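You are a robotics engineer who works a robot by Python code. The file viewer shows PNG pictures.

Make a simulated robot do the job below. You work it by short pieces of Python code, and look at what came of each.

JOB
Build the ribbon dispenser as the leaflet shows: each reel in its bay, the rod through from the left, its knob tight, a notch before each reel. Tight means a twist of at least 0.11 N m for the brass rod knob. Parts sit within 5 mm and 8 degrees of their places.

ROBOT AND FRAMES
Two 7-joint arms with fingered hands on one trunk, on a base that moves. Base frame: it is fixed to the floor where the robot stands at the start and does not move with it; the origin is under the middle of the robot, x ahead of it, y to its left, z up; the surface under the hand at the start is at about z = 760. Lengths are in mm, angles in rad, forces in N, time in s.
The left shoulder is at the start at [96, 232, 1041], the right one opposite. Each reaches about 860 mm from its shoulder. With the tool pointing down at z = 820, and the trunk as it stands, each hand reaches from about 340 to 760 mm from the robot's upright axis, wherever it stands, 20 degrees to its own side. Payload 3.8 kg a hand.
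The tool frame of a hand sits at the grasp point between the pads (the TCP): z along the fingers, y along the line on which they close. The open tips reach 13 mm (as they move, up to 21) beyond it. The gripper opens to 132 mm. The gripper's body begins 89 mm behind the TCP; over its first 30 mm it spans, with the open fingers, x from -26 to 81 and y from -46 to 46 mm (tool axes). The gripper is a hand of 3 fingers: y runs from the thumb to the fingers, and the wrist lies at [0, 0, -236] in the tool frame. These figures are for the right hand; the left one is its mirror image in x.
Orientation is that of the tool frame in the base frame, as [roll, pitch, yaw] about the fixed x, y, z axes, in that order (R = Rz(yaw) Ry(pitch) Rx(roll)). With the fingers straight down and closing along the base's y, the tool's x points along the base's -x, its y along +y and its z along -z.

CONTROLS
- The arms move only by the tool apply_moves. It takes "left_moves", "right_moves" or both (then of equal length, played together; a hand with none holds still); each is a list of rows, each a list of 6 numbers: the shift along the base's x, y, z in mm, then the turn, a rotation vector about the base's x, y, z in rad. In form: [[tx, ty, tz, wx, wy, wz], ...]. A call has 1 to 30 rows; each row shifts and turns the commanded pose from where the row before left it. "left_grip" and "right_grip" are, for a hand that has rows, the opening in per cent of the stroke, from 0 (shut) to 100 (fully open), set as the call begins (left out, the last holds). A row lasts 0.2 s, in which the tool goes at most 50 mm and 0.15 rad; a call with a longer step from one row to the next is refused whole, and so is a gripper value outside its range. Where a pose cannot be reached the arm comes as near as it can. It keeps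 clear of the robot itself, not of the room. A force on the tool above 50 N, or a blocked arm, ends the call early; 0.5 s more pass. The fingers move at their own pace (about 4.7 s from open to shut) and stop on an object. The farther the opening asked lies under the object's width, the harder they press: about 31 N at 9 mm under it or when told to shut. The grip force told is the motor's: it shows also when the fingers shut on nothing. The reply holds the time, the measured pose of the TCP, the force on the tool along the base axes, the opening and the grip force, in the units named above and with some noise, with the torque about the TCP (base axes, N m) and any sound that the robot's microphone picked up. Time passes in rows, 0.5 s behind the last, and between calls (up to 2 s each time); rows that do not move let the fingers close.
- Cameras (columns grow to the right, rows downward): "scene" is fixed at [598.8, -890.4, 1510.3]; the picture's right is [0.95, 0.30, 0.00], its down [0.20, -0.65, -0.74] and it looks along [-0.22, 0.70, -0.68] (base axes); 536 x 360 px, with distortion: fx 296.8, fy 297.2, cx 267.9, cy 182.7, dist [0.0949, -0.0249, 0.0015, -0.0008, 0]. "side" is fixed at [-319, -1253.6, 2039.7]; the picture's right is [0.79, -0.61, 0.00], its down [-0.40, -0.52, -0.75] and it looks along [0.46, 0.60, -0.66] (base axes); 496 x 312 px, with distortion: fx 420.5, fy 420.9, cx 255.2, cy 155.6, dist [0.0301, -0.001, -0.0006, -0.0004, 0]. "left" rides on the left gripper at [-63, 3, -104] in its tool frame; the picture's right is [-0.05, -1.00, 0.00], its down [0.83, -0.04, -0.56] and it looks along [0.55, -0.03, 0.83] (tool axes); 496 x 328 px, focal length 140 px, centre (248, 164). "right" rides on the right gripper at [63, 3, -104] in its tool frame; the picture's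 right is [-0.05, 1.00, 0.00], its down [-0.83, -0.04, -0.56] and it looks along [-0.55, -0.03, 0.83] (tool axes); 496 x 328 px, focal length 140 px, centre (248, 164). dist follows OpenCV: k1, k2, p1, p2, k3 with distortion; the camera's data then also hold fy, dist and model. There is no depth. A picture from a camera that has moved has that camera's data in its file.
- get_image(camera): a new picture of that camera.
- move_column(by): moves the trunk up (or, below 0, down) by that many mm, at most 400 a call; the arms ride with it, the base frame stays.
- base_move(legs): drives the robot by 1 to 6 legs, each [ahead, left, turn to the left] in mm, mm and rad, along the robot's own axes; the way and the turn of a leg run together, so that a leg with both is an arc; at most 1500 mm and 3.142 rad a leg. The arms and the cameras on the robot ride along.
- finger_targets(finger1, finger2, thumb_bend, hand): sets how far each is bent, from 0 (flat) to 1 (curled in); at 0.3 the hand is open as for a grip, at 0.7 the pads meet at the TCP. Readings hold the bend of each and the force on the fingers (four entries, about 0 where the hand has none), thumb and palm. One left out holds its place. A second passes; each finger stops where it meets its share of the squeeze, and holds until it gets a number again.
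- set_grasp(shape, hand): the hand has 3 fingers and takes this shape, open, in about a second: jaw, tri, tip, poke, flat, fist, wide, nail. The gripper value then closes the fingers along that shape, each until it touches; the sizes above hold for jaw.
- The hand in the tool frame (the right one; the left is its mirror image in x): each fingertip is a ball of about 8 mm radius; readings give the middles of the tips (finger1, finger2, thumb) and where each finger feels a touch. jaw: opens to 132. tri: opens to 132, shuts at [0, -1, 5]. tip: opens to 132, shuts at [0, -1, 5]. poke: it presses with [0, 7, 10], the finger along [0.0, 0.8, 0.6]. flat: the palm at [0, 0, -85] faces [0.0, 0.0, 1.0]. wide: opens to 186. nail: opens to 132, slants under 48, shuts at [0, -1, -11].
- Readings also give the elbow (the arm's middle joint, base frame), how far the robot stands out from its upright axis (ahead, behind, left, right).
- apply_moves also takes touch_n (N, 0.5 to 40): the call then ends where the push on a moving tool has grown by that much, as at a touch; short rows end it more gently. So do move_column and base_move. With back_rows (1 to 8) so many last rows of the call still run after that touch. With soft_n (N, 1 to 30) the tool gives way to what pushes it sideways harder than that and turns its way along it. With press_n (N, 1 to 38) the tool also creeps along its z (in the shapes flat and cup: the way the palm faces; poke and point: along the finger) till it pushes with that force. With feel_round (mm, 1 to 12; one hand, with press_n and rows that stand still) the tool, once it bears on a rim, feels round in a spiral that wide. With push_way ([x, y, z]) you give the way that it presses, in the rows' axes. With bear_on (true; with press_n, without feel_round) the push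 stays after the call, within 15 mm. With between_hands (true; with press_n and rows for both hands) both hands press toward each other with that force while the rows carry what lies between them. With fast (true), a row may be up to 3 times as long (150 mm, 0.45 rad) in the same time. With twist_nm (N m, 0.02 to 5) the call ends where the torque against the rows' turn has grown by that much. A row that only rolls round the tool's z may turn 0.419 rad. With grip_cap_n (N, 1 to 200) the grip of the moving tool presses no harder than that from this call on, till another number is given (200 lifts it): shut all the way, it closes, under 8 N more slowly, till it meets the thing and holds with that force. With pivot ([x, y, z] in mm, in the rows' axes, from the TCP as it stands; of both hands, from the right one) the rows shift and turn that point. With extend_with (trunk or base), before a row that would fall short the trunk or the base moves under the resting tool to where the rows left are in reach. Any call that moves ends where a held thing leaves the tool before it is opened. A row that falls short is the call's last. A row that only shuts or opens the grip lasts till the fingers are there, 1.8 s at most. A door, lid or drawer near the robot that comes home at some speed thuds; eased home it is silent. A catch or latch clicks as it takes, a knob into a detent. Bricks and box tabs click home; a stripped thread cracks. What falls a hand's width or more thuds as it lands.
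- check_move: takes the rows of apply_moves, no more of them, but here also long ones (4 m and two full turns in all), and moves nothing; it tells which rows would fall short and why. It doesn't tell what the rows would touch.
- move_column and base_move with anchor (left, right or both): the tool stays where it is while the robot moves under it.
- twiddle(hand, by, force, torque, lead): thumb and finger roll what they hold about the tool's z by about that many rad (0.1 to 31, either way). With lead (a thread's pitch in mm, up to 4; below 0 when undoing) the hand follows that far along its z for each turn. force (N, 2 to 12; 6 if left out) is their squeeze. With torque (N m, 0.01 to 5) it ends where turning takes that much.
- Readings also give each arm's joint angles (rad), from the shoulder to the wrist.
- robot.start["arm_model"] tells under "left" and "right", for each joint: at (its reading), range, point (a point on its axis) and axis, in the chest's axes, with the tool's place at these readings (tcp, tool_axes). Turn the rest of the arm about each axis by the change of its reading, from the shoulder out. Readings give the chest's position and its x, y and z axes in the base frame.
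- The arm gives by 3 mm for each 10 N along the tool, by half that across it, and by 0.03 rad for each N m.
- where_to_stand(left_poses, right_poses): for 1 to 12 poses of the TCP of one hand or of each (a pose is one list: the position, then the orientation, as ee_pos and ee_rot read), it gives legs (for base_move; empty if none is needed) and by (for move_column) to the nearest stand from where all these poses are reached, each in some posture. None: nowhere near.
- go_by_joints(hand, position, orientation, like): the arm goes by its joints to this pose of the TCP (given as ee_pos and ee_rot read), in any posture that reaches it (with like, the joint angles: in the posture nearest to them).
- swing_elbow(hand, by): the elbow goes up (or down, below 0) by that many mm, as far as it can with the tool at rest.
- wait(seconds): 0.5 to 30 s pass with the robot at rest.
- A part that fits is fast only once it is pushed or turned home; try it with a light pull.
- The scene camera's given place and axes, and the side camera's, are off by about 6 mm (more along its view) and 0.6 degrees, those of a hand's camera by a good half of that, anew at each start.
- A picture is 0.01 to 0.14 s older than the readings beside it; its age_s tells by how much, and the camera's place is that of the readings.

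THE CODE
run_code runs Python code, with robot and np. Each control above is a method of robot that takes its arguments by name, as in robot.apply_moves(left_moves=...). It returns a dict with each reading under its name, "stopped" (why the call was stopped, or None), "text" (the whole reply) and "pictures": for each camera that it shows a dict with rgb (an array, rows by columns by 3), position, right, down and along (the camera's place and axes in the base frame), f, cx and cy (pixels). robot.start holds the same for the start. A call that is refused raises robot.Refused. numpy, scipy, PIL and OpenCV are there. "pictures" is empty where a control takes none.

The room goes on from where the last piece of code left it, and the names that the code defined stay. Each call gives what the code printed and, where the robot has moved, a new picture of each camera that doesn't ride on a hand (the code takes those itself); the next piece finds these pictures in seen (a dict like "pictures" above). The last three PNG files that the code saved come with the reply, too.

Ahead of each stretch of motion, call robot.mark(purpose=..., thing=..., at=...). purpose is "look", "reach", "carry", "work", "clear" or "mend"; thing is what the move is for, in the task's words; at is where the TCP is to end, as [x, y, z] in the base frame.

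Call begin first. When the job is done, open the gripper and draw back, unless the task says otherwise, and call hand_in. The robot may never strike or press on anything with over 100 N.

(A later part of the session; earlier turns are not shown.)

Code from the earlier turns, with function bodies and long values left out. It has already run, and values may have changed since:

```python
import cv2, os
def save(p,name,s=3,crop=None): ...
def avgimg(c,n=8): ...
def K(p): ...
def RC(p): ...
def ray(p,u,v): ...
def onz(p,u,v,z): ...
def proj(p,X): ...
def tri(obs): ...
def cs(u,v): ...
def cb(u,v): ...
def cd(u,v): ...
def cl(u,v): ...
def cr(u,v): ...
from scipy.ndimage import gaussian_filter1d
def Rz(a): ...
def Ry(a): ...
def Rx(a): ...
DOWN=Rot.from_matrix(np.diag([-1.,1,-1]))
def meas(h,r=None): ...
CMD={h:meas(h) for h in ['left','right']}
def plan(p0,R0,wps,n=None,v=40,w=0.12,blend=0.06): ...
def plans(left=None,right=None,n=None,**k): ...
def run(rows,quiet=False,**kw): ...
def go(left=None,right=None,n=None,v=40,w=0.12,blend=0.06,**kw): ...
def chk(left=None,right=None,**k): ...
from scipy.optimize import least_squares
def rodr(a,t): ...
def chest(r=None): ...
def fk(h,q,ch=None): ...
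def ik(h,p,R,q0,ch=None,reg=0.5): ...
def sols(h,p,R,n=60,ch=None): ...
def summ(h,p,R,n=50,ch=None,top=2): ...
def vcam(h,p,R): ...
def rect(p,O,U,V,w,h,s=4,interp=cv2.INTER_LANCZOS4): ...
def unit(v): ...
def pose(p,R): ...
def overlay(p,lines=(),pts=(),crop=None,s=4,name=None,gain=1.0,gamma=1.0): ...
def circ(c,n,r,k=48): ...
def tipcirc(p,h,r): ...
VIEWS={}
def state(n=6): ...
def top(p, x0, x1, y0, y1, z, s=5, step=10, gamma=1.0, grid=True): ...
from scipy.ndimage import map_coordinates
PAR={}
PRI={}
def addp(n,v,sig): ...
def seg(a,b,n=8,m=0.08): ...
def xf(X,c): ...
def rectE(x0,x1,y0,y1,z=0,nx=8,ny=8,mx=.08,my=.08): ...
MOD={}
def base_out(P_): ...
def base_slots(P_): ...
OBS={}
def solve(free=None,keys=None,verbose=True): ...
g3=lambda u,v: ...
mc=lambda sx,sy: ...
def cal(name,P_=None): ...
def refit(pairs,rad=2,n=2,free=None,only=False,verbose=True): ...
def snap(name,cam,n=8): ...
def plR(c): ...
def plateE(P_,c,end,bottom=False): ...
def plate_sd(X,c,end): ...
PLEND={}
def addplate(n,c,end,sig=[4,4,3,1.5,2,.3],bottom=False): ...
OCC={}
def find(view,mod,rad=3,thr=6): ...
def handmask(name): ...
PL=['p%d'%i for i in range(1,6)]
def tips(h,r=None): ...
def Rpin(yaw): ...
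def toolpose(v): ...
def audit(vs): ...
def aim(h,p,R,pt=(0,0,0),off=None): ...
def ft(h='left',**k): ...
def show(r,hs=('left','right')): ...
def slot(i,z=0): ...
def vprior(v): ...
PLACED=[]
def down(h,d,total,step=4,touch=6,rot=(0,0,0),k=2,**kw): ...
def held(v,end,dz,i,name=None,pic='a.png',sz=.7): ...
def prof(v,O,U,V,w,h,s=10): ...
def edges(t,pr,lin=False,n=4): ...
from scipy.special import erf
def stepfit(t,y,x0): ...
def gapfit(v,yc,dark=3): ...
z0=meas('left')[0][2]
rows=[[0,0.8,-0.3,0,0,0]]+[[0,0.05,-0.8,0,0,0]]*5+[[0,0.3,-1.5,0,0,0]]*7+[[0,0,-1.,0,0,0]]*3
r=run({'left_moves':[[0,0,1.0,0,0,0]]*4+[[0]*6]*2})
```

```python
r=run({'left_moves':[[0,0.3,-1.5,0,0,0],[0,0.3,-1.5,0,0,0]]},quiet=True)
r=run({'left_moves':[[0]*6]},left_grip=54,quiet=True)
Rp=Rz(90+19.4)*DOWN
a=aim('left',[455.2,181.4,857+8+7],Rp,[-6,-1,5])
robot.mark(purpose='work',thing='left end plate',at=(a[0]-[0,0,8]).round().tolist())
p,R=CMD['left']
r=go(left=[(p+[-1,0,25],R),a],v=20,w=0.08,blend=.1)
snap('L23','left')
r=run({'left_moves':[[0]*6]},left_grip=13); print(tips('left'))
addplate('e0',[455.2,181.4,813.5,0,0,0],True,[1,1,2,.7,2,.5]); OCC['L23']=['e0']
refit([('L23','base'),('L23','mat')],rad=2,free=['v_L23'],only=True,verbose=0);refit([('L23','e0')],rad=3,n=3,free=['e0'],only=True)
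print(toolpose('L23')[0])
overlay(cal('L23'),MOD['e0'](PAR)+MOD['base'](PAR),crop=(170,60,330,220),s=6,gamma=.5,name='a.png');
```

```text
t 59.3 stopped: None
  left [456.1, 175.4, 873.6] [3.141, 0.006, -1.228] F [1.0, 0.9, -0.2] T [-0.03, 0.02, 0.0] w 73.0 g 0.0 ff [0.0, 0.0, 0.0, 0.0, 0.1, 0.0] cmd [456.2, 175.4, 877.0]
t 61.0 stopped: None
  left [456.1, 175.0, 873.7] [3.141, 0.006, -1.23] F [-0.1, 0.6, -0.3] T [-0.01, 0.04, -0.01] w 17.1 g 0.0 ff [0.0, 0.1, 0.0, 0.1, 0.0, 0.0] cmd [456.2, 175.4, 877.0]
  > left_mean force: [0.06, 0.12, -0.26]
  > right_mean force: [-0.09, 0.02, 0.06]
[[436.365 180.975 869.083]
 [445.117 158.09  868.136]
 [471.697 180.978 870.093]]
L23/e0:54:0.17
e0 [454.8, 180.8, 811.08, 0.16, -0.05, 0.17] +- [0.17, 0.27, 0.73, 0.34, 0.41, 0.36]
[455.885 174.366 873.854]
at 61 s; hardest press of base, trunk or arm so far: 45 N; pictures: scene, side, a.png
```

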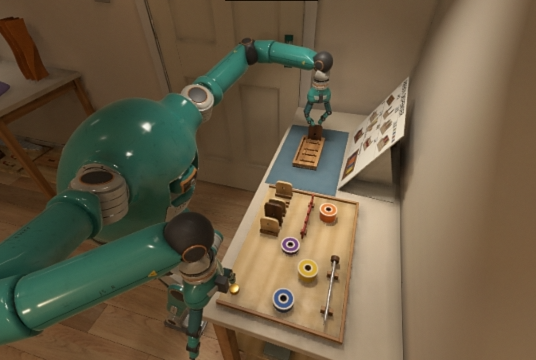

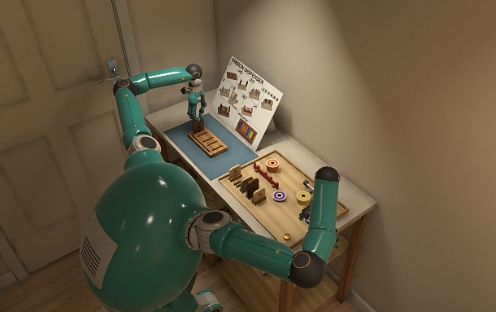

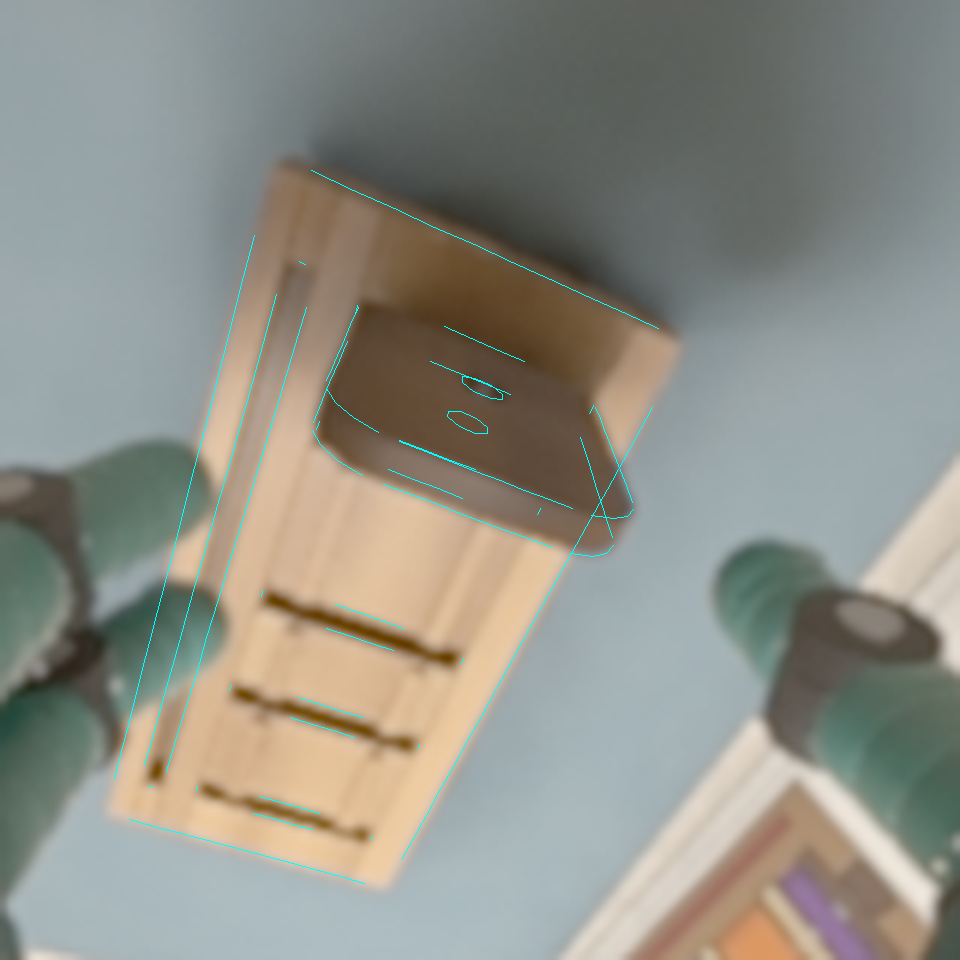

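```python
r=run({'left_moves':[[0.3,0.1,-2,0,0,0]]*2+[[0,0,-1.5,0,0,0]]*4},touch_n=3); snap('L24','left')
r=run({'left_moves':[[0]*6]*8},press_n=18); print(r['left_fingertips'],tips('left')); snap('L25','left')
save(np.hstack([overlay(cal(v),crop=(190,80,300,200),s=6,gamma=.5) for v in('L24','L25')]),'a.png',1)
```

```text
t 62.6 stopped: stopped in row 6 (left hand): the force on the tool changed by as much as was asked; the commanded pose now lies on the row's line, as far along as the tool got
  left [457.1, 176.1, 870.3] [3.141, 0.006, -1.23] F [0.7, -0.7, 1.7] T [-0.02, 0.02, -0.04] w 16.6 g 0.0 ff [1.2, 0.0, 0.0, 0.0, 0.0, 0.0] cmd [457.1, 176.1, 870.3]
  > left_touch: [[-8.3, 14.8, 13.8], -, -]
t 64.8 stopped: None
  left [455.2, 176.1, 868.6] [3.141, 0.011, -1.228] F [-2.4, -0.1, 20.0] T [0.09, 0.32, 0.05] w 16.9 g 0.1 ff [18.8, 0.0, 0.1, 0.1, 1.4, 0.0] cmd [455.2, 176.1, 868.6]
  > left_mean force: [-1.03, 0.19, 15.43]
  > left_touch: [[-8.9, 14.1, 15.1], -, [-2.7, -21.3, 15.0]]
  > right_mean force: [-0.09, 0.07, 0.04]
[[-12.4, 15.5, 5.8], [12.3, 16.0, 5.5], [0.3, -17.9, 4.2]] [[436.41  182.627 862.946]
 [444.242 159.194 862.975]
 [472.141 181.877 864.386]]
at 65 s; hardest press of base, trunk or arm so far: 45 N; pictures: scene, side, a.png
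```

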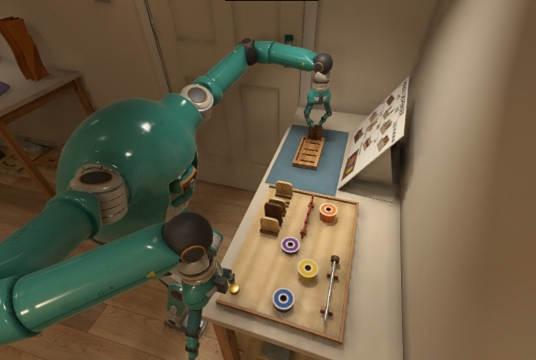

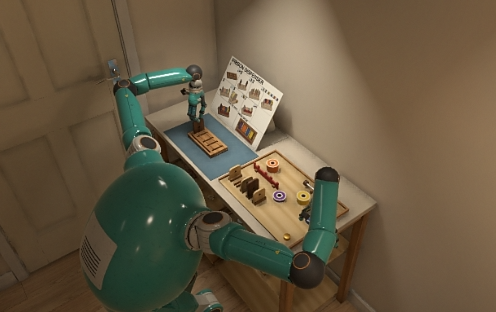

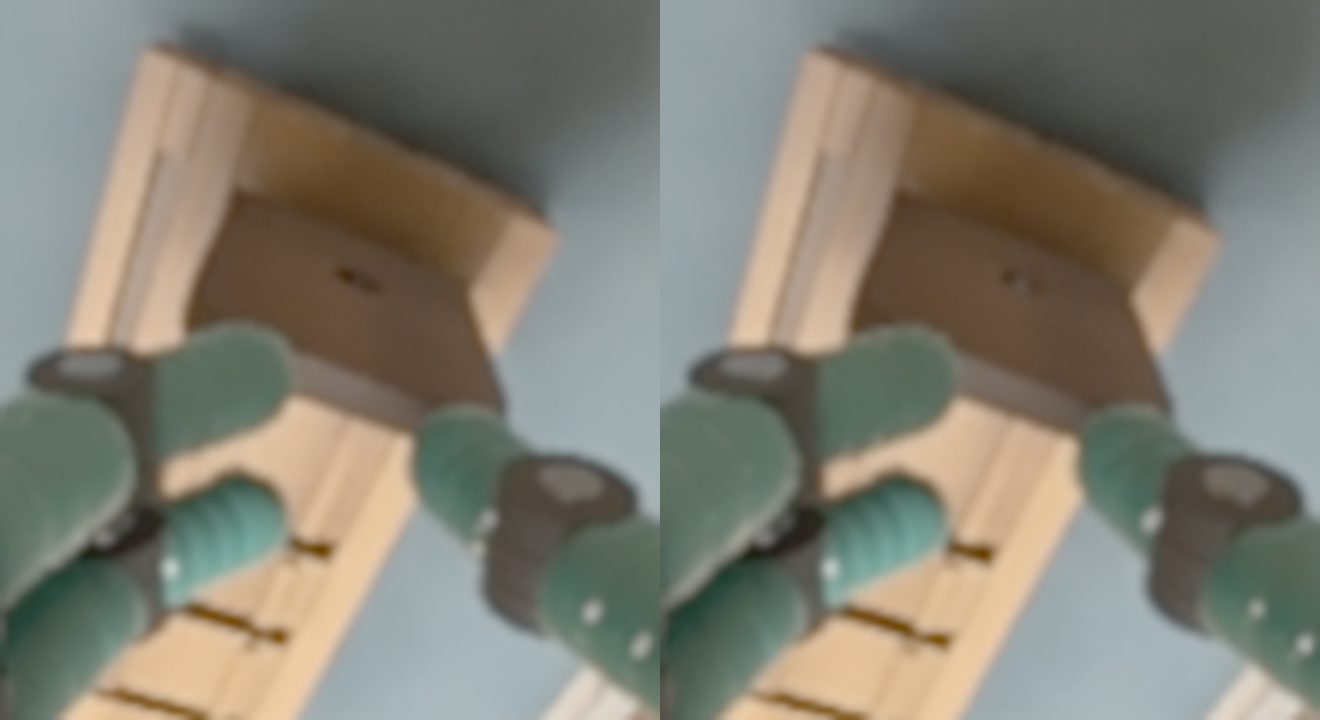

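```python
r=run({'left_moves':[[0,0,4,0,0,0],[0,0,4,0,0,0]]},quiet=True)
r=run({'left_moves':[[0]*6]},left_grip=54,quiet=True); CMD['left']=meas('left')
PIN=np.array([-5.9,0,5])
a=aim('left',[455,181,835],Rpin(0),PIN)
r=go(left=[a],v=14,w=0.06)
snap('L26','left');OCC['L26']=['e0']
refit([('L26','base'),('L26','e0')],rad=2,free=['v_L26'],only=True,verbose=0)
t,R=toolpose('L26'); d=np.array([454.8,180.8,835])-(t+R.apply(PIN)); print(t,d)
if np.linalg.norm(d[:2])>1.2: run({'left_moves':[[d[0],d[1],0,0,0,0]]},quiet=True)
r=ft(finger1=0.68,thumb_bend=0.59)
snap('L27','left')
r=run({'left_moves':[[0,0,1.5,0,0,0]]*4+[[0]*6]*2}); print(r['left_fingertips'])
snap('L28','left')
save(np.hstack([overlay(cal(v),crop=(190,95,300,200),s=5,gamma=.5) for v in('L26','L27','L28')]),'a.png',1)
```

```text
t 68.7 stopped: None
  left [455.2, 175.3, 835.4] [3.139, 0.0, -1.392] F [-0.1, 0.0, -0.1] T [-0.03, 0.0, -0.03] w 70.6 g 0.1 ff [0.1, 0.1, 0.0, 0.1, 0.0, 0.0] cmd [456.0, 175.2, 840.0]
[455.68  175.356 834.805] [ 0.184 -0.358  5.196]
t 69.9 stopped: None
  left [457.9, 175.0, 839.1] [-3.138, -0.002, -1.391] F [5.1, 0.3, 4.3] T [-0.04, -0.03, 0.09] w 54.0 g 17.0 ff [14.1, 0.1, 0.0, 0.0, 19.5, 0.0] cmd [456.0, 175.2, 840.0]
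  > left_mean force: [1.62, 0.39, 2.23]
  > left_touch: [[-10.7, 40.0, 9.3], -, [-0.8, -17.8, 4.2]]
  > right_mean force: [0.11, 0.14, -0.33]
[[-12.6, 45.0, 9.1], [12.2, 42.8, 4.6], [0.1, -23.3, 3.6]] [0.47, 0.49, 0.61]
t 71.2 stopped: None
  left [455.6, 174.4, 839.6] [-3.139, -0.001, -1.392] F [1.3, 0.1, -4.0] T [-0.04, -0.06, 0.15] w 53.7 g 16.2 ff [15.3, 0.0, 0.0, 0.1, 16.3, 0.0] cmd [456.0, 175.2, 846.0]
  > left_mean force: [1.24, 0.53, -3.47]
  > left_touch: [[-10.8, 42.1, 9.4], -, [-0.4, -15.4, 3.9]]
  > right_mean force: [-0.62, -0.3, 0.35]
[[-12.8, 47.6, 8.5], [12.2, 42.8, 4.6], [-0.9, -21.1, 3.8]]
at 71 s; hardest press of base, trunk or arm so far: 45 N; pictures: scene, side, a.png
```

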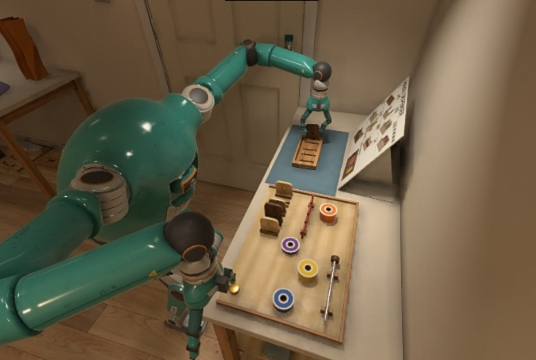

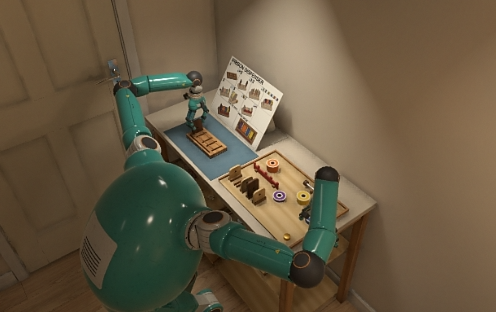

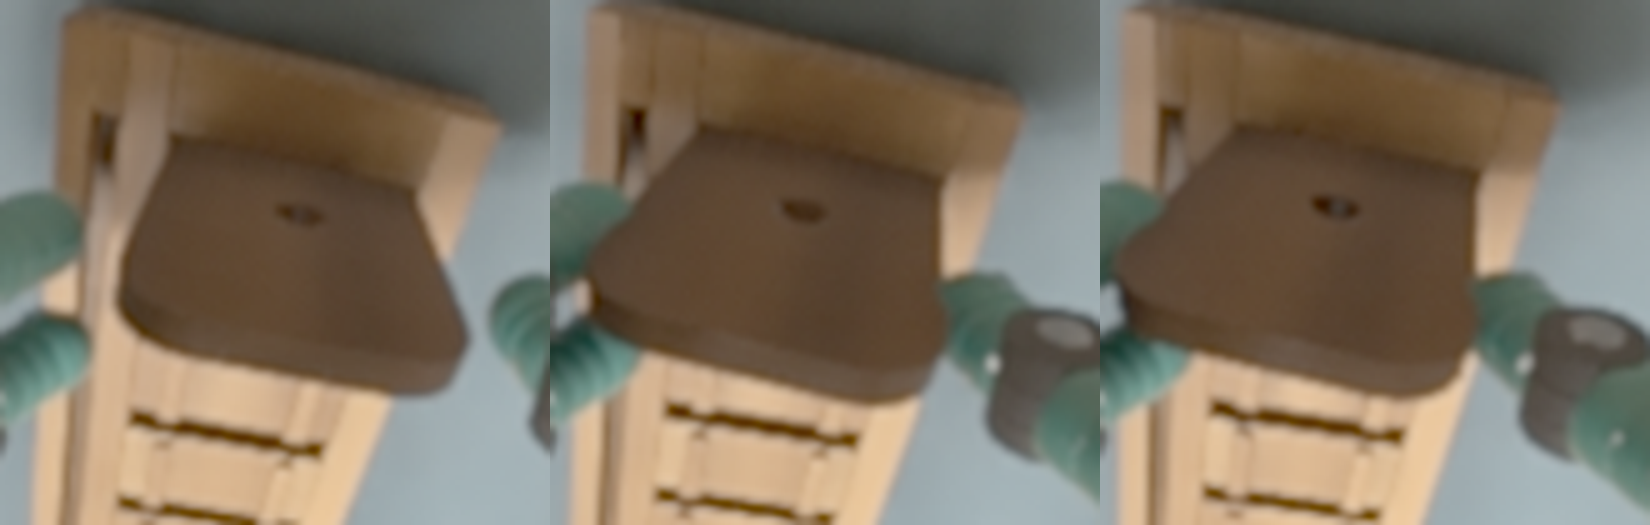

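```python
robot.mark(purpose='mend',thing='left end plate',at=[456,175,835])
r=ft(thumb_bend=0.53)
snap('L29','left')
r=run({'left_moves':[[0,0,-1.5,0,0,0]]*5},touch_n=4); print(r['left_fingertips'])
snap('L30','left')
save(np.hstack([overlay(cal(v),crop=(190,95,300,200),s=5,gamma=.5) for v in('L26','L29','L30')]),'a.png',1)
```

```text
t 72.3 stopped: None
  left [456.3, 175.5, 840.8] [-3.138, -0.001, -1.396] F [0.1, -0.9, 0.2] T [-0.03, 0.01, 0.01] w 71.1 g 0.1 ff [0.0, 0.0, 0.0, 0.0, 0.1, 0.0] cmd [456.0, 175.2, 846.0]
  > left_mean force: [0.11, 0.24, -0.84]
  > right_mean force: [-0.21, 0.03, 0.03]
[[-12.0, 47.1, 10.1], [12.2, 42.8, 4.6], [-0.5, -38.9, 4.0]] [0.46, 0.49, 0.52]
t 73.8 stopped: None
  left [456.8, 174.7, 833.5] [-3.14, -0.001, -1.396] F [0.8, -0.2, 1.4] T [-0.02, -0.01, -0.03] w 70.6 g 0.1 ff [0.0, 0.0, 0.0, 0.0, 0.0, 0.0] cmd [456.0, 175.2, 838.5]
[[-12.0, 47.1, 10.1], [12.2, 42.8, 4.6], [-0.5, -38.9, 4.0]]
at 74 s; hardest press of base, trunk or arm so far: 45 N; pictures: scene, side, a.png
```

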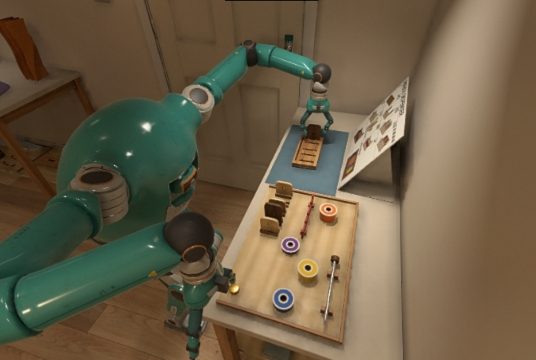

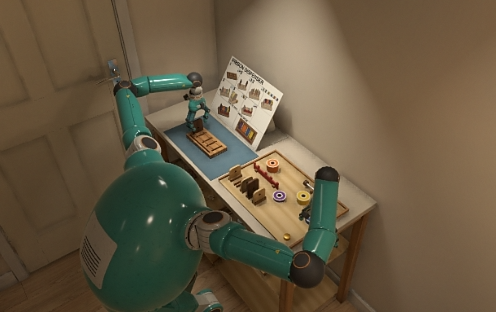

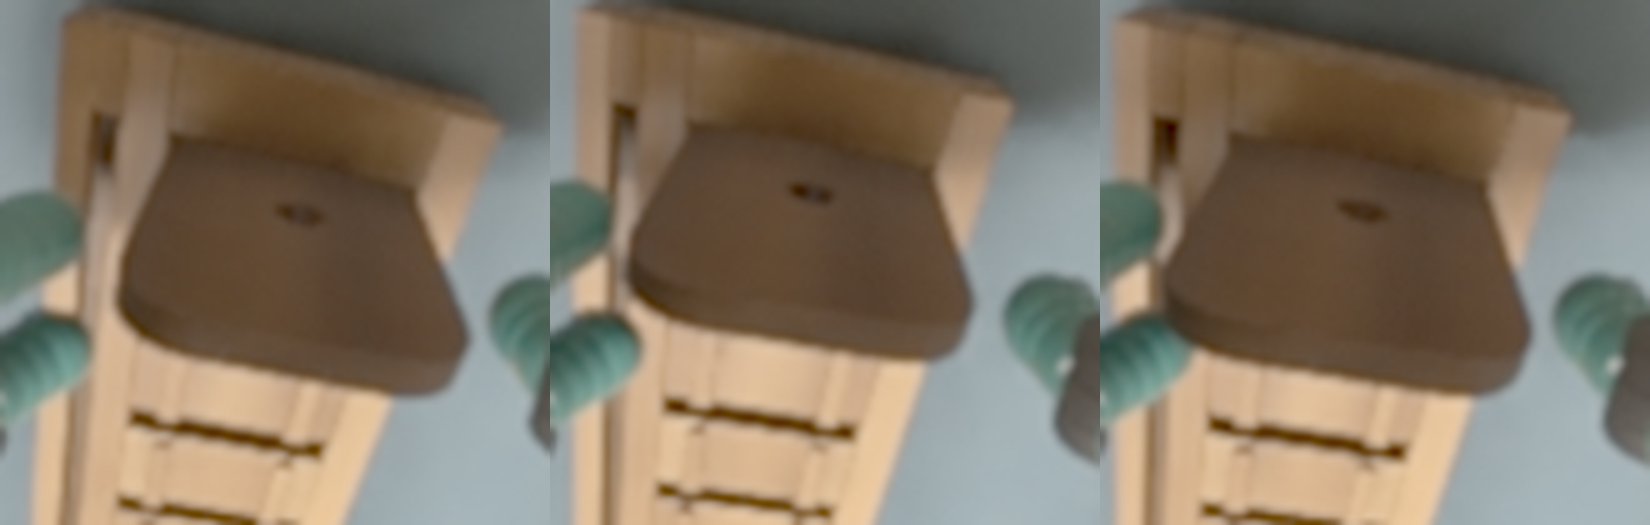

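```python
B0=PAR['base'].copy()
for v in ['L6','L7','L8']:
    out=[]
    for i in range(5):
        yc=B0[1]+PAR['slots'][i]; t,pr=prof(v,[445,yc-9,783.3],[0,1,0],[1,0,0],18,22); out.append(edges(t+PAR['slots'][i]-9,pr,n=3))
    print(v,*out,sep='\n   ')
save(np.vstack([top(cal(v),395,505,-10,210,783.3,7,gamma=.55) for v in ['L6','L8']]),'a.png',1)
```

```text
L6
   [(74.83, 30.4), (81.63, 7.0), (83.83, 60.3)]
   [(45.85, 26.8), (48.15, 22.9), (54.45, 49.6)]
   [(-4.84, 52.2), (3.36, 32.9), (6.06, 2.2)]
   [(-43.83, 6.3), (-39.73, 73.4), (-32.13, 59.3)]
   [(-83.25, 52.4), (-81.85, 55.4), (-76.05, 59.3)]
L7
   [(74.83, 23.4), (81.13, 20.0), (83.83, 64.0)]
   [(45.95, 24.5), (53.15, 9.4), (55.05, 34.7)]
   [(-4.34, 37.0), (3.56, 28.0)]
   [(-39.53, 61.9), (-35.83, 23.4), (-30.93, 24.9)]
   [(-81.75, 62.2), (-76.05, 47.7), (-74.45, 42.7)]
L8
   [(75.03, 23.9), (81.33, 19.4), (84.13, 63.3)]
   [(46.15, 24.8), (53.35, 8.1), (55.35, 33.8)]
   [(-8.94, 0.7), (-4.34, 36.4), (3.66, 26.1)]
   [(-39.53, 62.4), (-35.73, 23.7), (-30.93, 24.2)]
   [(-81.65, 60.0), (-75.95, 49.1), (-74.35, 42.1)]
at 74 s; hardest press of base, trunk or arm so far: 45 N; pictures: a.png
```

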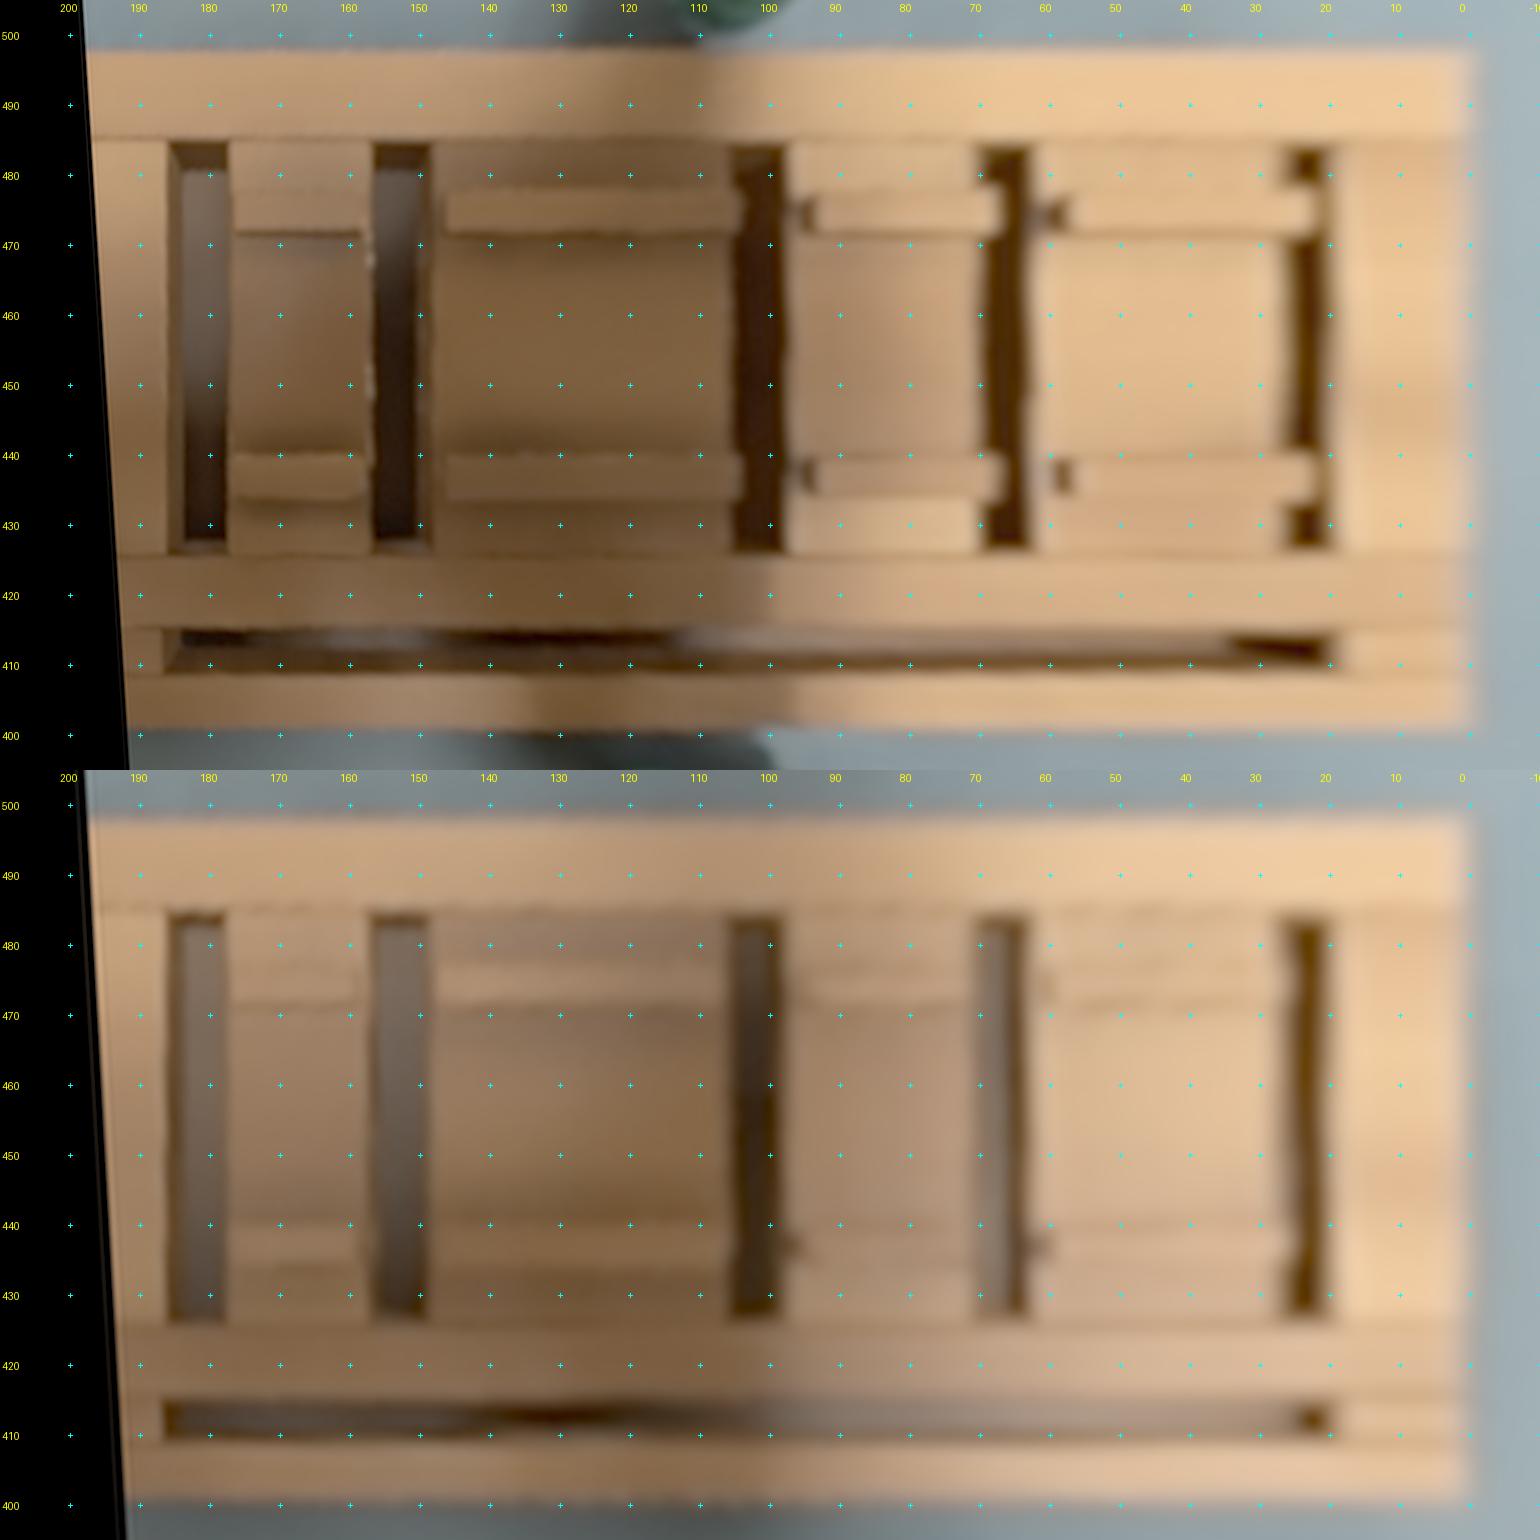

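```python
for v in ['L6','L8']:
    out=[]
    for i in range(5):
        yc=B0[1]+PAR['slots'][i]; t,pr=prof(v,[445,yc-9,783.3],[0,1,0],[1,0,0],18,22); out.append([e[0] for e in edges(t+PAR['slots'][i]-9,gaussian_filter1d((pr/255)**2.2*255,5,axis=0),n=2)])
    print(v,out)
def _find0(view,mod,rad=3,thr=6):
    p=cal(view); m=handmask(view); H,W=m.shape; E=MOD[mod](PAR); out=[];k=0
    ss=np.arange(-rad,rad+.01,.1); V=VIEWS[view]
    if '_lin' not in V: V['_lin']=(V['rgb']/255)**2.2
    im=V['_lin']
    for e in E:
        uv=proj(p,e); t=np.gradient(uv,axis=0); t/=np.linalg.norm(t,axis=1)[:,None]+1e-9; nn=np.c_[-t[:,1],t[:,0]]
        dep=(e-p['position'])@p['along']
        for i in range(len(e)):
            u,v=uv[i]
            if dep[i]>20 and 4<u<W-5 and 4<v<H-5 and not m[int(v),int(u)]:
                Q=uv[i]+ss[:,None]*nn[i]
                pr=np.stack([np.mean([map_coordinates(im[...,c],[Q[:,1]+o*t[i,1],Q[:,0]+o*t[i,0]],order=1,mode='nearest') for o in(-.7,0,.7)],0) for c in range(3)],1)
                pr=pr*255/2.2*(pr.mean(0)+.002)**(1/2.2-1)
                g=np.linalg.norm(gaussian_filter1d(pr,5,axis=0,order=1,mode='nearest'),axis=1)*10
                j=np.argmax(g*np.exp(-.5*(ss/(rad*.9))**2))
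                while 0<j<len(g)-1 and max(g[j-1],g[j+1])>g[j]: j+=1 if g[j+1]>g[j-1] else -1
                if g[j]>thr and 3<j<len(g)-4: out.append((k+i,*Q[j],*nn[i]))
        k+=len(e)
    if out: OBS[(view,mod)]=np.array(out)
    else: OBS.pop((view,mod),None)
    return len(out)
keep=['L0','L1','L2','L3','L6','L7','L8','L9','L10','R0','R2','R3','R4','R5','S0','Tleft','Tright']
addp('baseB',B0,[5,5,3,2]); MOD['baseB']=lambda P_:[xf(e,P_['baseB']) for e in base_out(P_)+base_slots(P_)]
for k in list(OBS):
    if k[0] not in keep: OBS.pop(k)
    elif k[1]=='base': OBS[k[0],'baseB']=OBS.pop(k)
addp('slots',[79.5,50.5,-.5,-35.5,-79.5],.15); PAR['slotd'][2]=4.5
for v in keep[:-3]: vprior(v)
GLOB=['cam_left','cam_right','cam_scene','pp','mat','matd','based','slots','slotd','baseA','baseB','reeld','orange','purple','yellow','blue','tipr','stand0','pld']+PL
refit(list(OBS),rad=1.8,n=3,free=GLOB+['v_'+v for v in keep if v!='S0'])
```

```text
L6 [[74.73, 83.93], [45.85, 54.65], [-5.54, 3.76], [-40.53, -31.43], [-83.65, -74.75]]
L8 [[74.93, 84.33], [46.05, 55.45], [-5.14, 4.26], [-40.13, -30.83], [-83.25, -74.15]]
L1/baseA:129:0.10 L2/baseA:120:0.10 L3/baseA:136:0.10 L0/mat:60:0.11 L1/mat:82:0.09 L2/mat:82:0.10 L3/mat:82:0.10 R0/mat:67:0.10 R2/mat:14:0.19 R3/mat:17:0.11 S0/mat:99:0.11 L0/baseA:124:0.20 L0/purple:36:0.18 L0/yellow:22:0.14 L0/blue:6:0.16 R0/orange:36:0.22 R0/purple:36:0.18 R0/yellow:31:0.40 R0/blue:33:0.22 R2/orange:14:0.03 R3/orange:36:0.12 R3/purple:36:0.15 R3/yellow:4:0.15 R3/blue:36:0.12 S0/orange:36:0.18 S0/purple:36:0.17 S0/yellow:36:0.07 S0/blue:36:0.02 Tleft/tipleft:30:0.20 Tright/tipright:30:0.21 L6/mat:33:0.08 L7/mat:52:0.10 L8/mat:62:0.10 R4/purple:28:0.12 R4/yellow:36:0.09 R4/blue:36:0.10 R4/mat:19:0.29 R5/orange:36:0.14 R5/purple:17:0.03 R5/blue:21:0.09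 R5/mat:1:0.68 L9/mat:25:0.11 L9/orange:36:0.09 L9/purple:36:0.27 L9/yellow:34:0.43 L9/blue:36:0.53 R3/p1:55:0.10 R3/p2:57:0.10 R3/p3:56:0.08 R3/p4:30:0.21 R3/p5:57:0.11 R4/p2:11:0.20 R4/p3:31:0.09 R4/p4:55:0.21 R4/p5:58:0.12 L9/p1:55:0.11 L9/p2:42:0.17 L9/p3:55:0.11 L9/p4:54:0.11 L9/p5:31:0.19 R5/p4:1:0.06 R5/p5:39:0.20 L8/p1:58:0.20 L8/p2:41:0.40 L8/p4:18:0.11 L10/p1:51:0.29 L10/p2:42:0.18 L10/p3:42:0.10 L10/p4:51:0.20 L10/p5:9:0.21 L10/mat:19:0.09 L10/orange:28:0.10 L6/baseB:128:0.10 L7/baseB:130:0.10 L8/baseB:130:0.10
cam_left [-0.429, -0.8901, -0.7641, -0.001, 0.005, -0.0034] +- [0.266, 0.349, 0.497, 0.001, 0.001, 0.001]
cam_right [-2.5258, -2.5041, 2.4077, -0.0024, -0.0081, 0.0018] +- [0.27, 0.365, 0.504, 0.002, 0.001, 0.001]
cam_scene [-6.8776, -0.9348, -15.6589, 0.0017, -0.0102, 0.0175] +- [2.453, 2.035, 1.844, 0.002, 0.002, 0.003]
pp [-0.55, -0.42] +- [0.13, 0.15]
mat [457.03, 96.14, 761.29, -0.49] +- [0.34, 0.34, 0.56, 0.05]
matd [132.8, 215.57] +- [0.14, 0.18]
based [48.1, 101.24] +- [0.07, 0.14]
slots [79.25, 50.35, -0.6, -35.58, -79.16] +- [0.1, 0.08, 0.09, 0.1, 0.12]
slotd [6.02, 29.85, 4.59, -37.13, 3.72, 84.34] +- [0.07, 0.06, 0.03, 0.08, 0.05, 0.14]
baseA [479.6, 324.2, 783.8, -12.35] +- [0.42, 0.44, 0.59, 0.07]
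baseB [449.08, 102.38, 783.27, 0.03] +- [0.33, 0.38, 0.56, 0.07]
reeld [8.41, 10.5, 23.6, 26.5] +- [0.07, 3.0, 0.06, 3.0]
orange [575.35, -229.51, 806.59] +- [0.4, 0.34, 0.6]
purple [487.83, -380.3, 785.02] +- [0.4, 0.37, 0.6]
yellow [553.79, -450.59, 799.24] +- [0.48, 0.43, 0.63]
blue [510.77, -547.2, 791.52] +- [0.5, 0.47, 0.64]
tipr [7.58] +- [0.27]
stand0 [0.08, 1.1, -0.0] +- [0.55, 0.53, 0.0]
pld [28.79, 3.73, 23.73, 43.9, 13.74, 5.02, 43.0] +- [0.05, 0.03, 0.21, 0.23, 0.17, 0.08, 1.0]
p1 [413.13, -174.27, 810.57, -0.4, -0.22, -0.04] +- [0.32, 0.33, 0.6, 0.15, 0.22, 0.26]
p2 [412.8, -216.24, 810.42, -0.48, -0.02, 0.02] +- [0.32, 0.34, 0.59, 0.22, 0.21, 0.19]
p3 [412.42, -258.13, 810.62, -0.25, 0.29, -0.08] +- [0.33, 0.35, 0.59, 0.22, 0.34, 0.24]
p4 [412.09, -300.96, 810.33, -0.39, -1.05, -0.05] +- [0.34, 0.41, 0.6, 0.24, 0.35, 0.21]
p5 [411.74, -342.39, 810.61, -0.23, -0.26, 0.01] +- [0.35, 0.37, 0.59, 0.24, 0.36, 0.24]
at 74 s; hardest press of base, trunk or arm so far: 45 N; pictures: none, as the robot has not moved
```

```python
PAR['slots'][:]=[79.35,50.4,-.55,-35.5,-79.35]
def rebase(vs,rad=3):
    PRI['base']=(PAR['base'].copy(),np.array([4,4,.3,2.]))
    for v in vs:
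        vprior(v); OCC.setdefault(v,list(PLACED))
    refit([(v,m) for v in vs for m in('base','mat')],rad=rad,n=3,free=['base']+['v_'+v for v in vs],only=True)
    syncplates()
SLOTOF={}
def syncplates():
    for n,i in SLOTOF.items(): PAR[n][:3]=slot(i,28.5); PAR[n][3]=PAR['base'][3]; PRI[n][0][:]=PAR[n]
PLACED.append('e0'); SLOTOF['e0']=0
PAR['base'][0]-=1.5;PAR['base'][3]=0.9
rebase(['L29','L30'])
CMD['left']=(toolpose('L30')[0],meas('left')[1]); print(CMD['left'][0])
overlay(cal('L30'),MOD['e0'](PAR)+MOD['base'](PAR),crop=(170,80,330,240),s=6,gamma=.5,name='a.png');
PIN=np.array([-6.1,2.0,5.7]); RACK=['p1','p3','p4','p5']
def reach_plate(n,zp,v,thing,ztop=890):
    c=PAR[n]; tgt=np.array([c[0],c[1],zp]); a=aim('left',tgt,Rpin(-0.5),PIN); p,R=CMD['left']
    robot.mark(purpose='reach',thing=thing,at=a[0].round().tolist())
    r=go(left=[([p[0],p[1],ztop],R),([a[0][0],a[0][1],ztop],a[1]),a],blend=.035,left_grip=56)
    snap(v,'left'); OCC[v]=list(RACK)
    refit([(v,m) for m in RACK+['orange','purple','mat']],rad=2.5,free=['v_'+v],only=True,verbose=0)
    refit([(v,n)],rad=1.5,n=1,free=[n],only=False,verbose=0); c=PAR[n]; tgt=c[:3]+plR(c)@[0,0,zp-c[2]]
    t,R=toolpose(v); d=tgt-(t+R.apply(PIN)); print(n,c,'tool',t,'off',d,'yaw',np.degrees((R*Rpin(0).inv()).as_rotvec()))
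    overlay(cal(v),sum([MOD[m](PAR) for m in RACK],[]),crop=(170,70,330,200),s=7,name='b.png',gamma=.6)
    return d
PAR['p4'][1]=-300.3
d=reach_plate('p4',834,'L31','right end plate')
```

```text
L29/base:90:0.10 L29/mat:55:0.09 L30/base:89:0.10 L30/mat:51:0.10
base [444.44, 102.16, 783.39, 1.65] +- [0.16, 0.22, 0.18, 0.08]
[456.804 175.369 832.473]
t 77.9 stopped: None
  left [415.4, -306.4, 839.9] [3.138, -0.005, -1.406] F [0.2, 0.2, 0.0] T [0.0, -0.01, -0.01] w 72.8 g 0.0 ff [0.1, 0.1, 0.0, 0.0, 0.1, 0.0] cmd [415.1, -306.0, 839.7]
p4 [ 412.139 -300.392  810.285   -0.423   -0.354   -0.04 ] tool [ 413.964 -307.595  840.964] off [ 1.15   1.709 -1.224] yaw [-0.472  0.128 -0.523]
at 78 s; hardest press of base, trunk or arm so far: 45 N; pictures: scene, side, a.png, b.png
```

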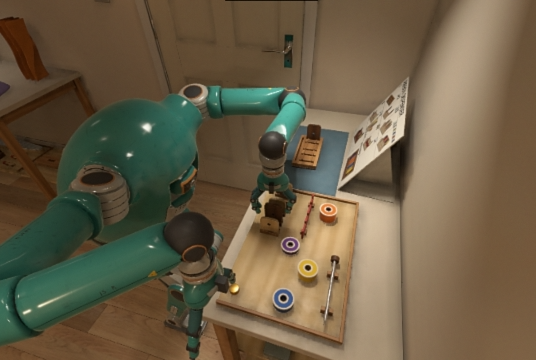

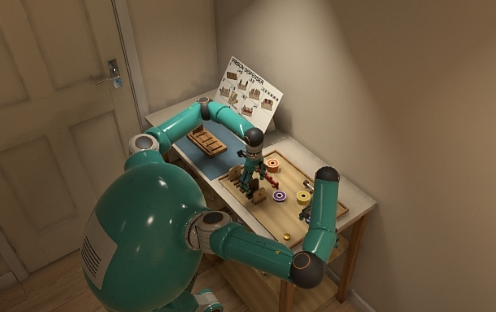

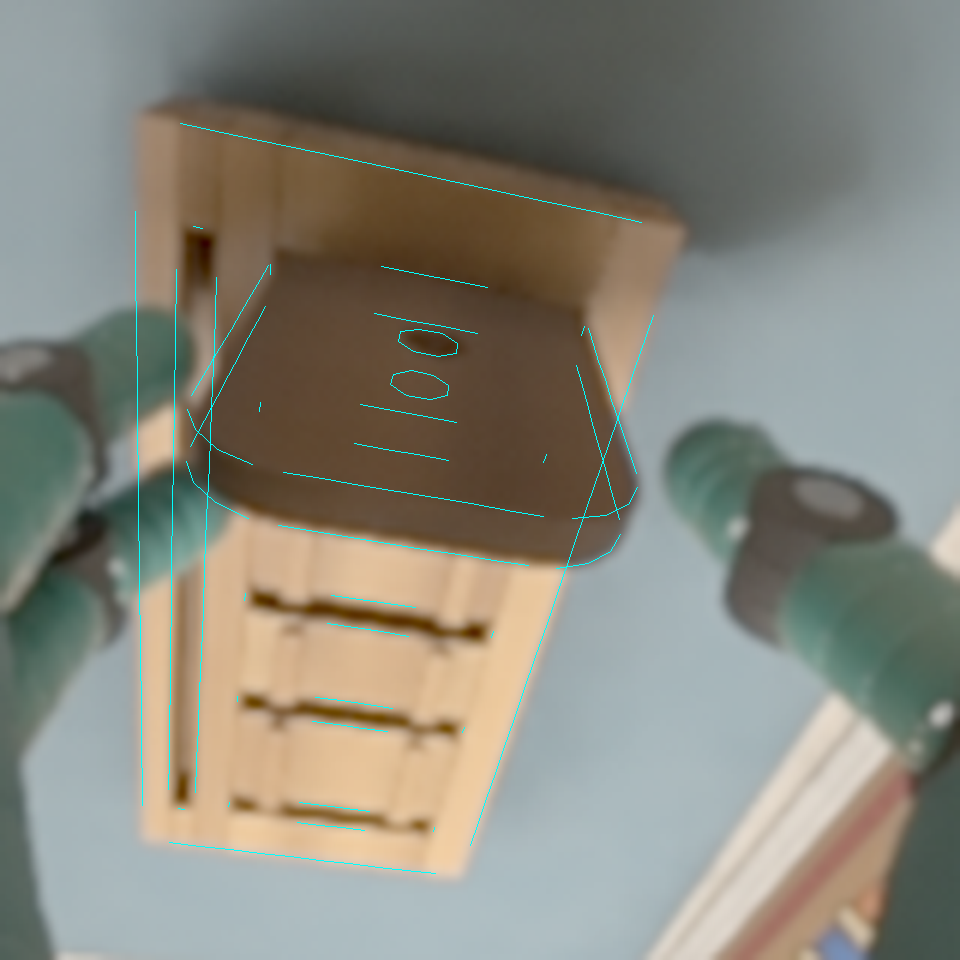

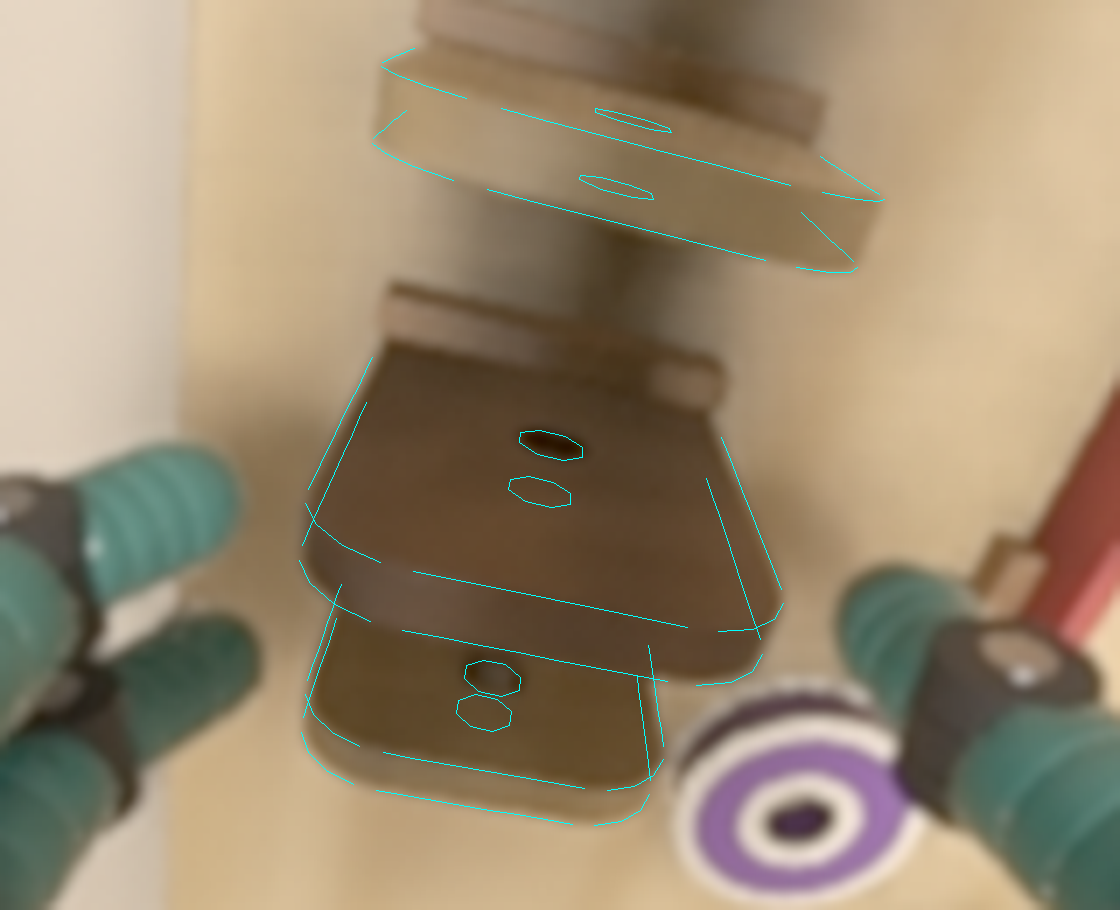

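```python
def pinch(d,n,v,grip=32):
    r=run({'left_moves':[[float(d[0]+.8),float(d[1]),0,0,0,0]]+[[0]*6]*6},left_grip=grip); print(r['left_fingertips'])
    snap(v,'left'); OCC[v]=list(RACK)
    refit([(v,m) for m in RACK+['orange','purple','mat'] if m!=n],rad=2.5,free=['v_'+v],only=True,verbose=0)
    t,R=toolpose(v); CMD['left']=(t,CMD['left'][1])
    addplate('g'+v,PAR[n].copy(),PLEND[n],[3,1,.3,1,1,1]); OCC[v]=[m for m in RACK if m!=n]+['g'+v]
    refit([(v,'g'+v)],rad=3,n=3,free=['g'+v],only=True); c=PAR['g'+v]
    bt=R.inv().apply(c[:3]+plR(c)@[0,0,-43]-t); print('bottom in tool',bt,'dz',t[2]-c[2])
    return bt,t[2]-c[2],min(r['left_finger forces'][0],r['left_finger forces'][4])>3
def carry_plate(n,i,bt,lift,thing,hover=3.5):
    a=aim('left',slot(i,hover)+[0,-0.8,0],Rpin(PAR['base'][3]),bt); p,R=CMD['left']
    robot.mark(purpose='carry',thing=thing,at=(a[0]-[0,0,hover+12]).round().tolist())
    RACK.remove(n)
    return go(left=[(p+[0,0,lift],R),([a[0][0],a[0][1],p[2]+lift],a[1]),a],blend=0.03,v=32)
def held(v,end,dz,i,pic='a.png',sz=.5):
    n='h'+v; r=VIEWS[v]['r']; vprior(v); t,R=toolpose(v); T=t+R.apply(r['left_fingertips']); c=(T[0]+T[2])/2
    yaw=np.degrees((R*Rpin(0).inv()).as_rotvec()[2])
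    addplate(n,[c[0],c[1],t[2]-dz,yaw,0,0],end,[1.5,1.5,sz,1.5,2.5,2],True); OCC[v]=PLACED+[n]
    PRI['v_'+v][1][:3]=1.2
    refit([(v,'base')],rad=2,free=['v_'+v],only=True,verbose=0)
    t2=toolpose(v)[0]; PAR[n][:3]+=t2-t; PRI[n][0][:3]+=t2-t
    refit([(v,n)],rad=2.5,n=4,free=[n],only=True)
    c=PAR[n]; b=c[:3]+plR(c)@[0,0,-PAR['pld'][6]]; print('tool',t2,'bottom',b,'slot',slot(i),'d',slot(i)-b,'dyaw',PAR['base'][3]-c[3])
    s=slot(i); U=Rz(PAR['base'][3]).as_matrix()
    A=overlay(cal(v),MOD[n](PAR)+MOD['base'](PAR),crop=(190,95,300,200),s=8,gamma=.5)
    B=rect(cal(v),s+U@[42,20,0],-U[:,1],-U[:,0],40,84,10); B=(255*(B/255)**.5).astype(np.uint8); C=B.copy()
    cv2.rectangle(C,(200-46,420-298),(200+46,420+298),(0,255,255),1)
    save(np.hstack([A,B,C]),pic,1)
    for x0 in(-24,4):
        t,pr=prof(v,s+U@[x0,-4,0],U[:,1],U[:,0],14,20,1); print(x0,pr[:,0].round(0))
    return c,b
bt,dz,ok=pinch(d,'p4','L32')
if ok:
    r=carry_plate('p4',4,bt,88,'right end plate')
    snap('L33','left'); c,b=held('L33',True,dz,4)
```

```text
t 79.8 stopped: None
  left [416.4, -304.6, 840.7] [3.136, -0.005, -1.406] F [-0.3, 0.0, 1.8] T [0.04, 0.1, 0.02] w 45.8 g 9.7 ff [6.9, 0.0, 0.0, 0.0, 6.8, 0.0] cmd [417.0, -304.3, 839.7]
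  > left_mean force: [0.02, 0.17, 0.86]
  > left_touch: [[-9.9, 33.5, 6.3], -, [-0.9, -24.4, 4.2]]
  > right_mean force: [0.15, 0.11, -0.16]
[[-12.5, 37.6, 6.2], [12.1, 22.8, 4.4], [-0.2, -30.8, 3.6]]
L32/gL32:30:0.10
gL32 [410.34, -300.6, 810.29, -1.28, -0.09, -0.39] +- [0.15, 0.2, 0.27, 0.51, 0.35, 0.55]
bottom in tool [-6.121  3.702 73.615] dz 30.631975533100444
t 84.1 stopped: None
  left [457.8, 16.3, 859.9] [-3.137, 0.0, -1.367] F [-0.2, 0.8, -0.1] T [-0.01, 0.0, 0.01] w 44.9 g 10.2 ff [8.9, 0.1, 0.1, 0.0, 8.9, 0.0] cmd [457.6, 17.0, 860.5]
  > left_touch: [[-10.8, 32.0, 6.2], -, [-1.2, -24.9, 4.1]]
L33/hL33:44:0.09
hL33 [454.54, 21.43, 829.6, 1.02, 0.13, -0.83] +- [0.15, 0.2, 0.39, 0.42, 0.21, 0.51]
tool [458.679  16.155 860.087] bottom [455.158  21.539 786.606] slot [452.741  23.02  783.387] d [-2.417  1.481 -3.219] dyaw 0.6313124169803193
-24 [32. 31. 31. 30. 27. 21. 13.  8. 14. 24. 32. 35. 37. 39.]
4 [35. 34. 34. 32. 28. 19. 10.  8. 14. 24. 31. 33. 34. 35.]
at 84 s; hardest press of base, trunk or arm so far: 45 N; pictures: scene, side, a.png
```

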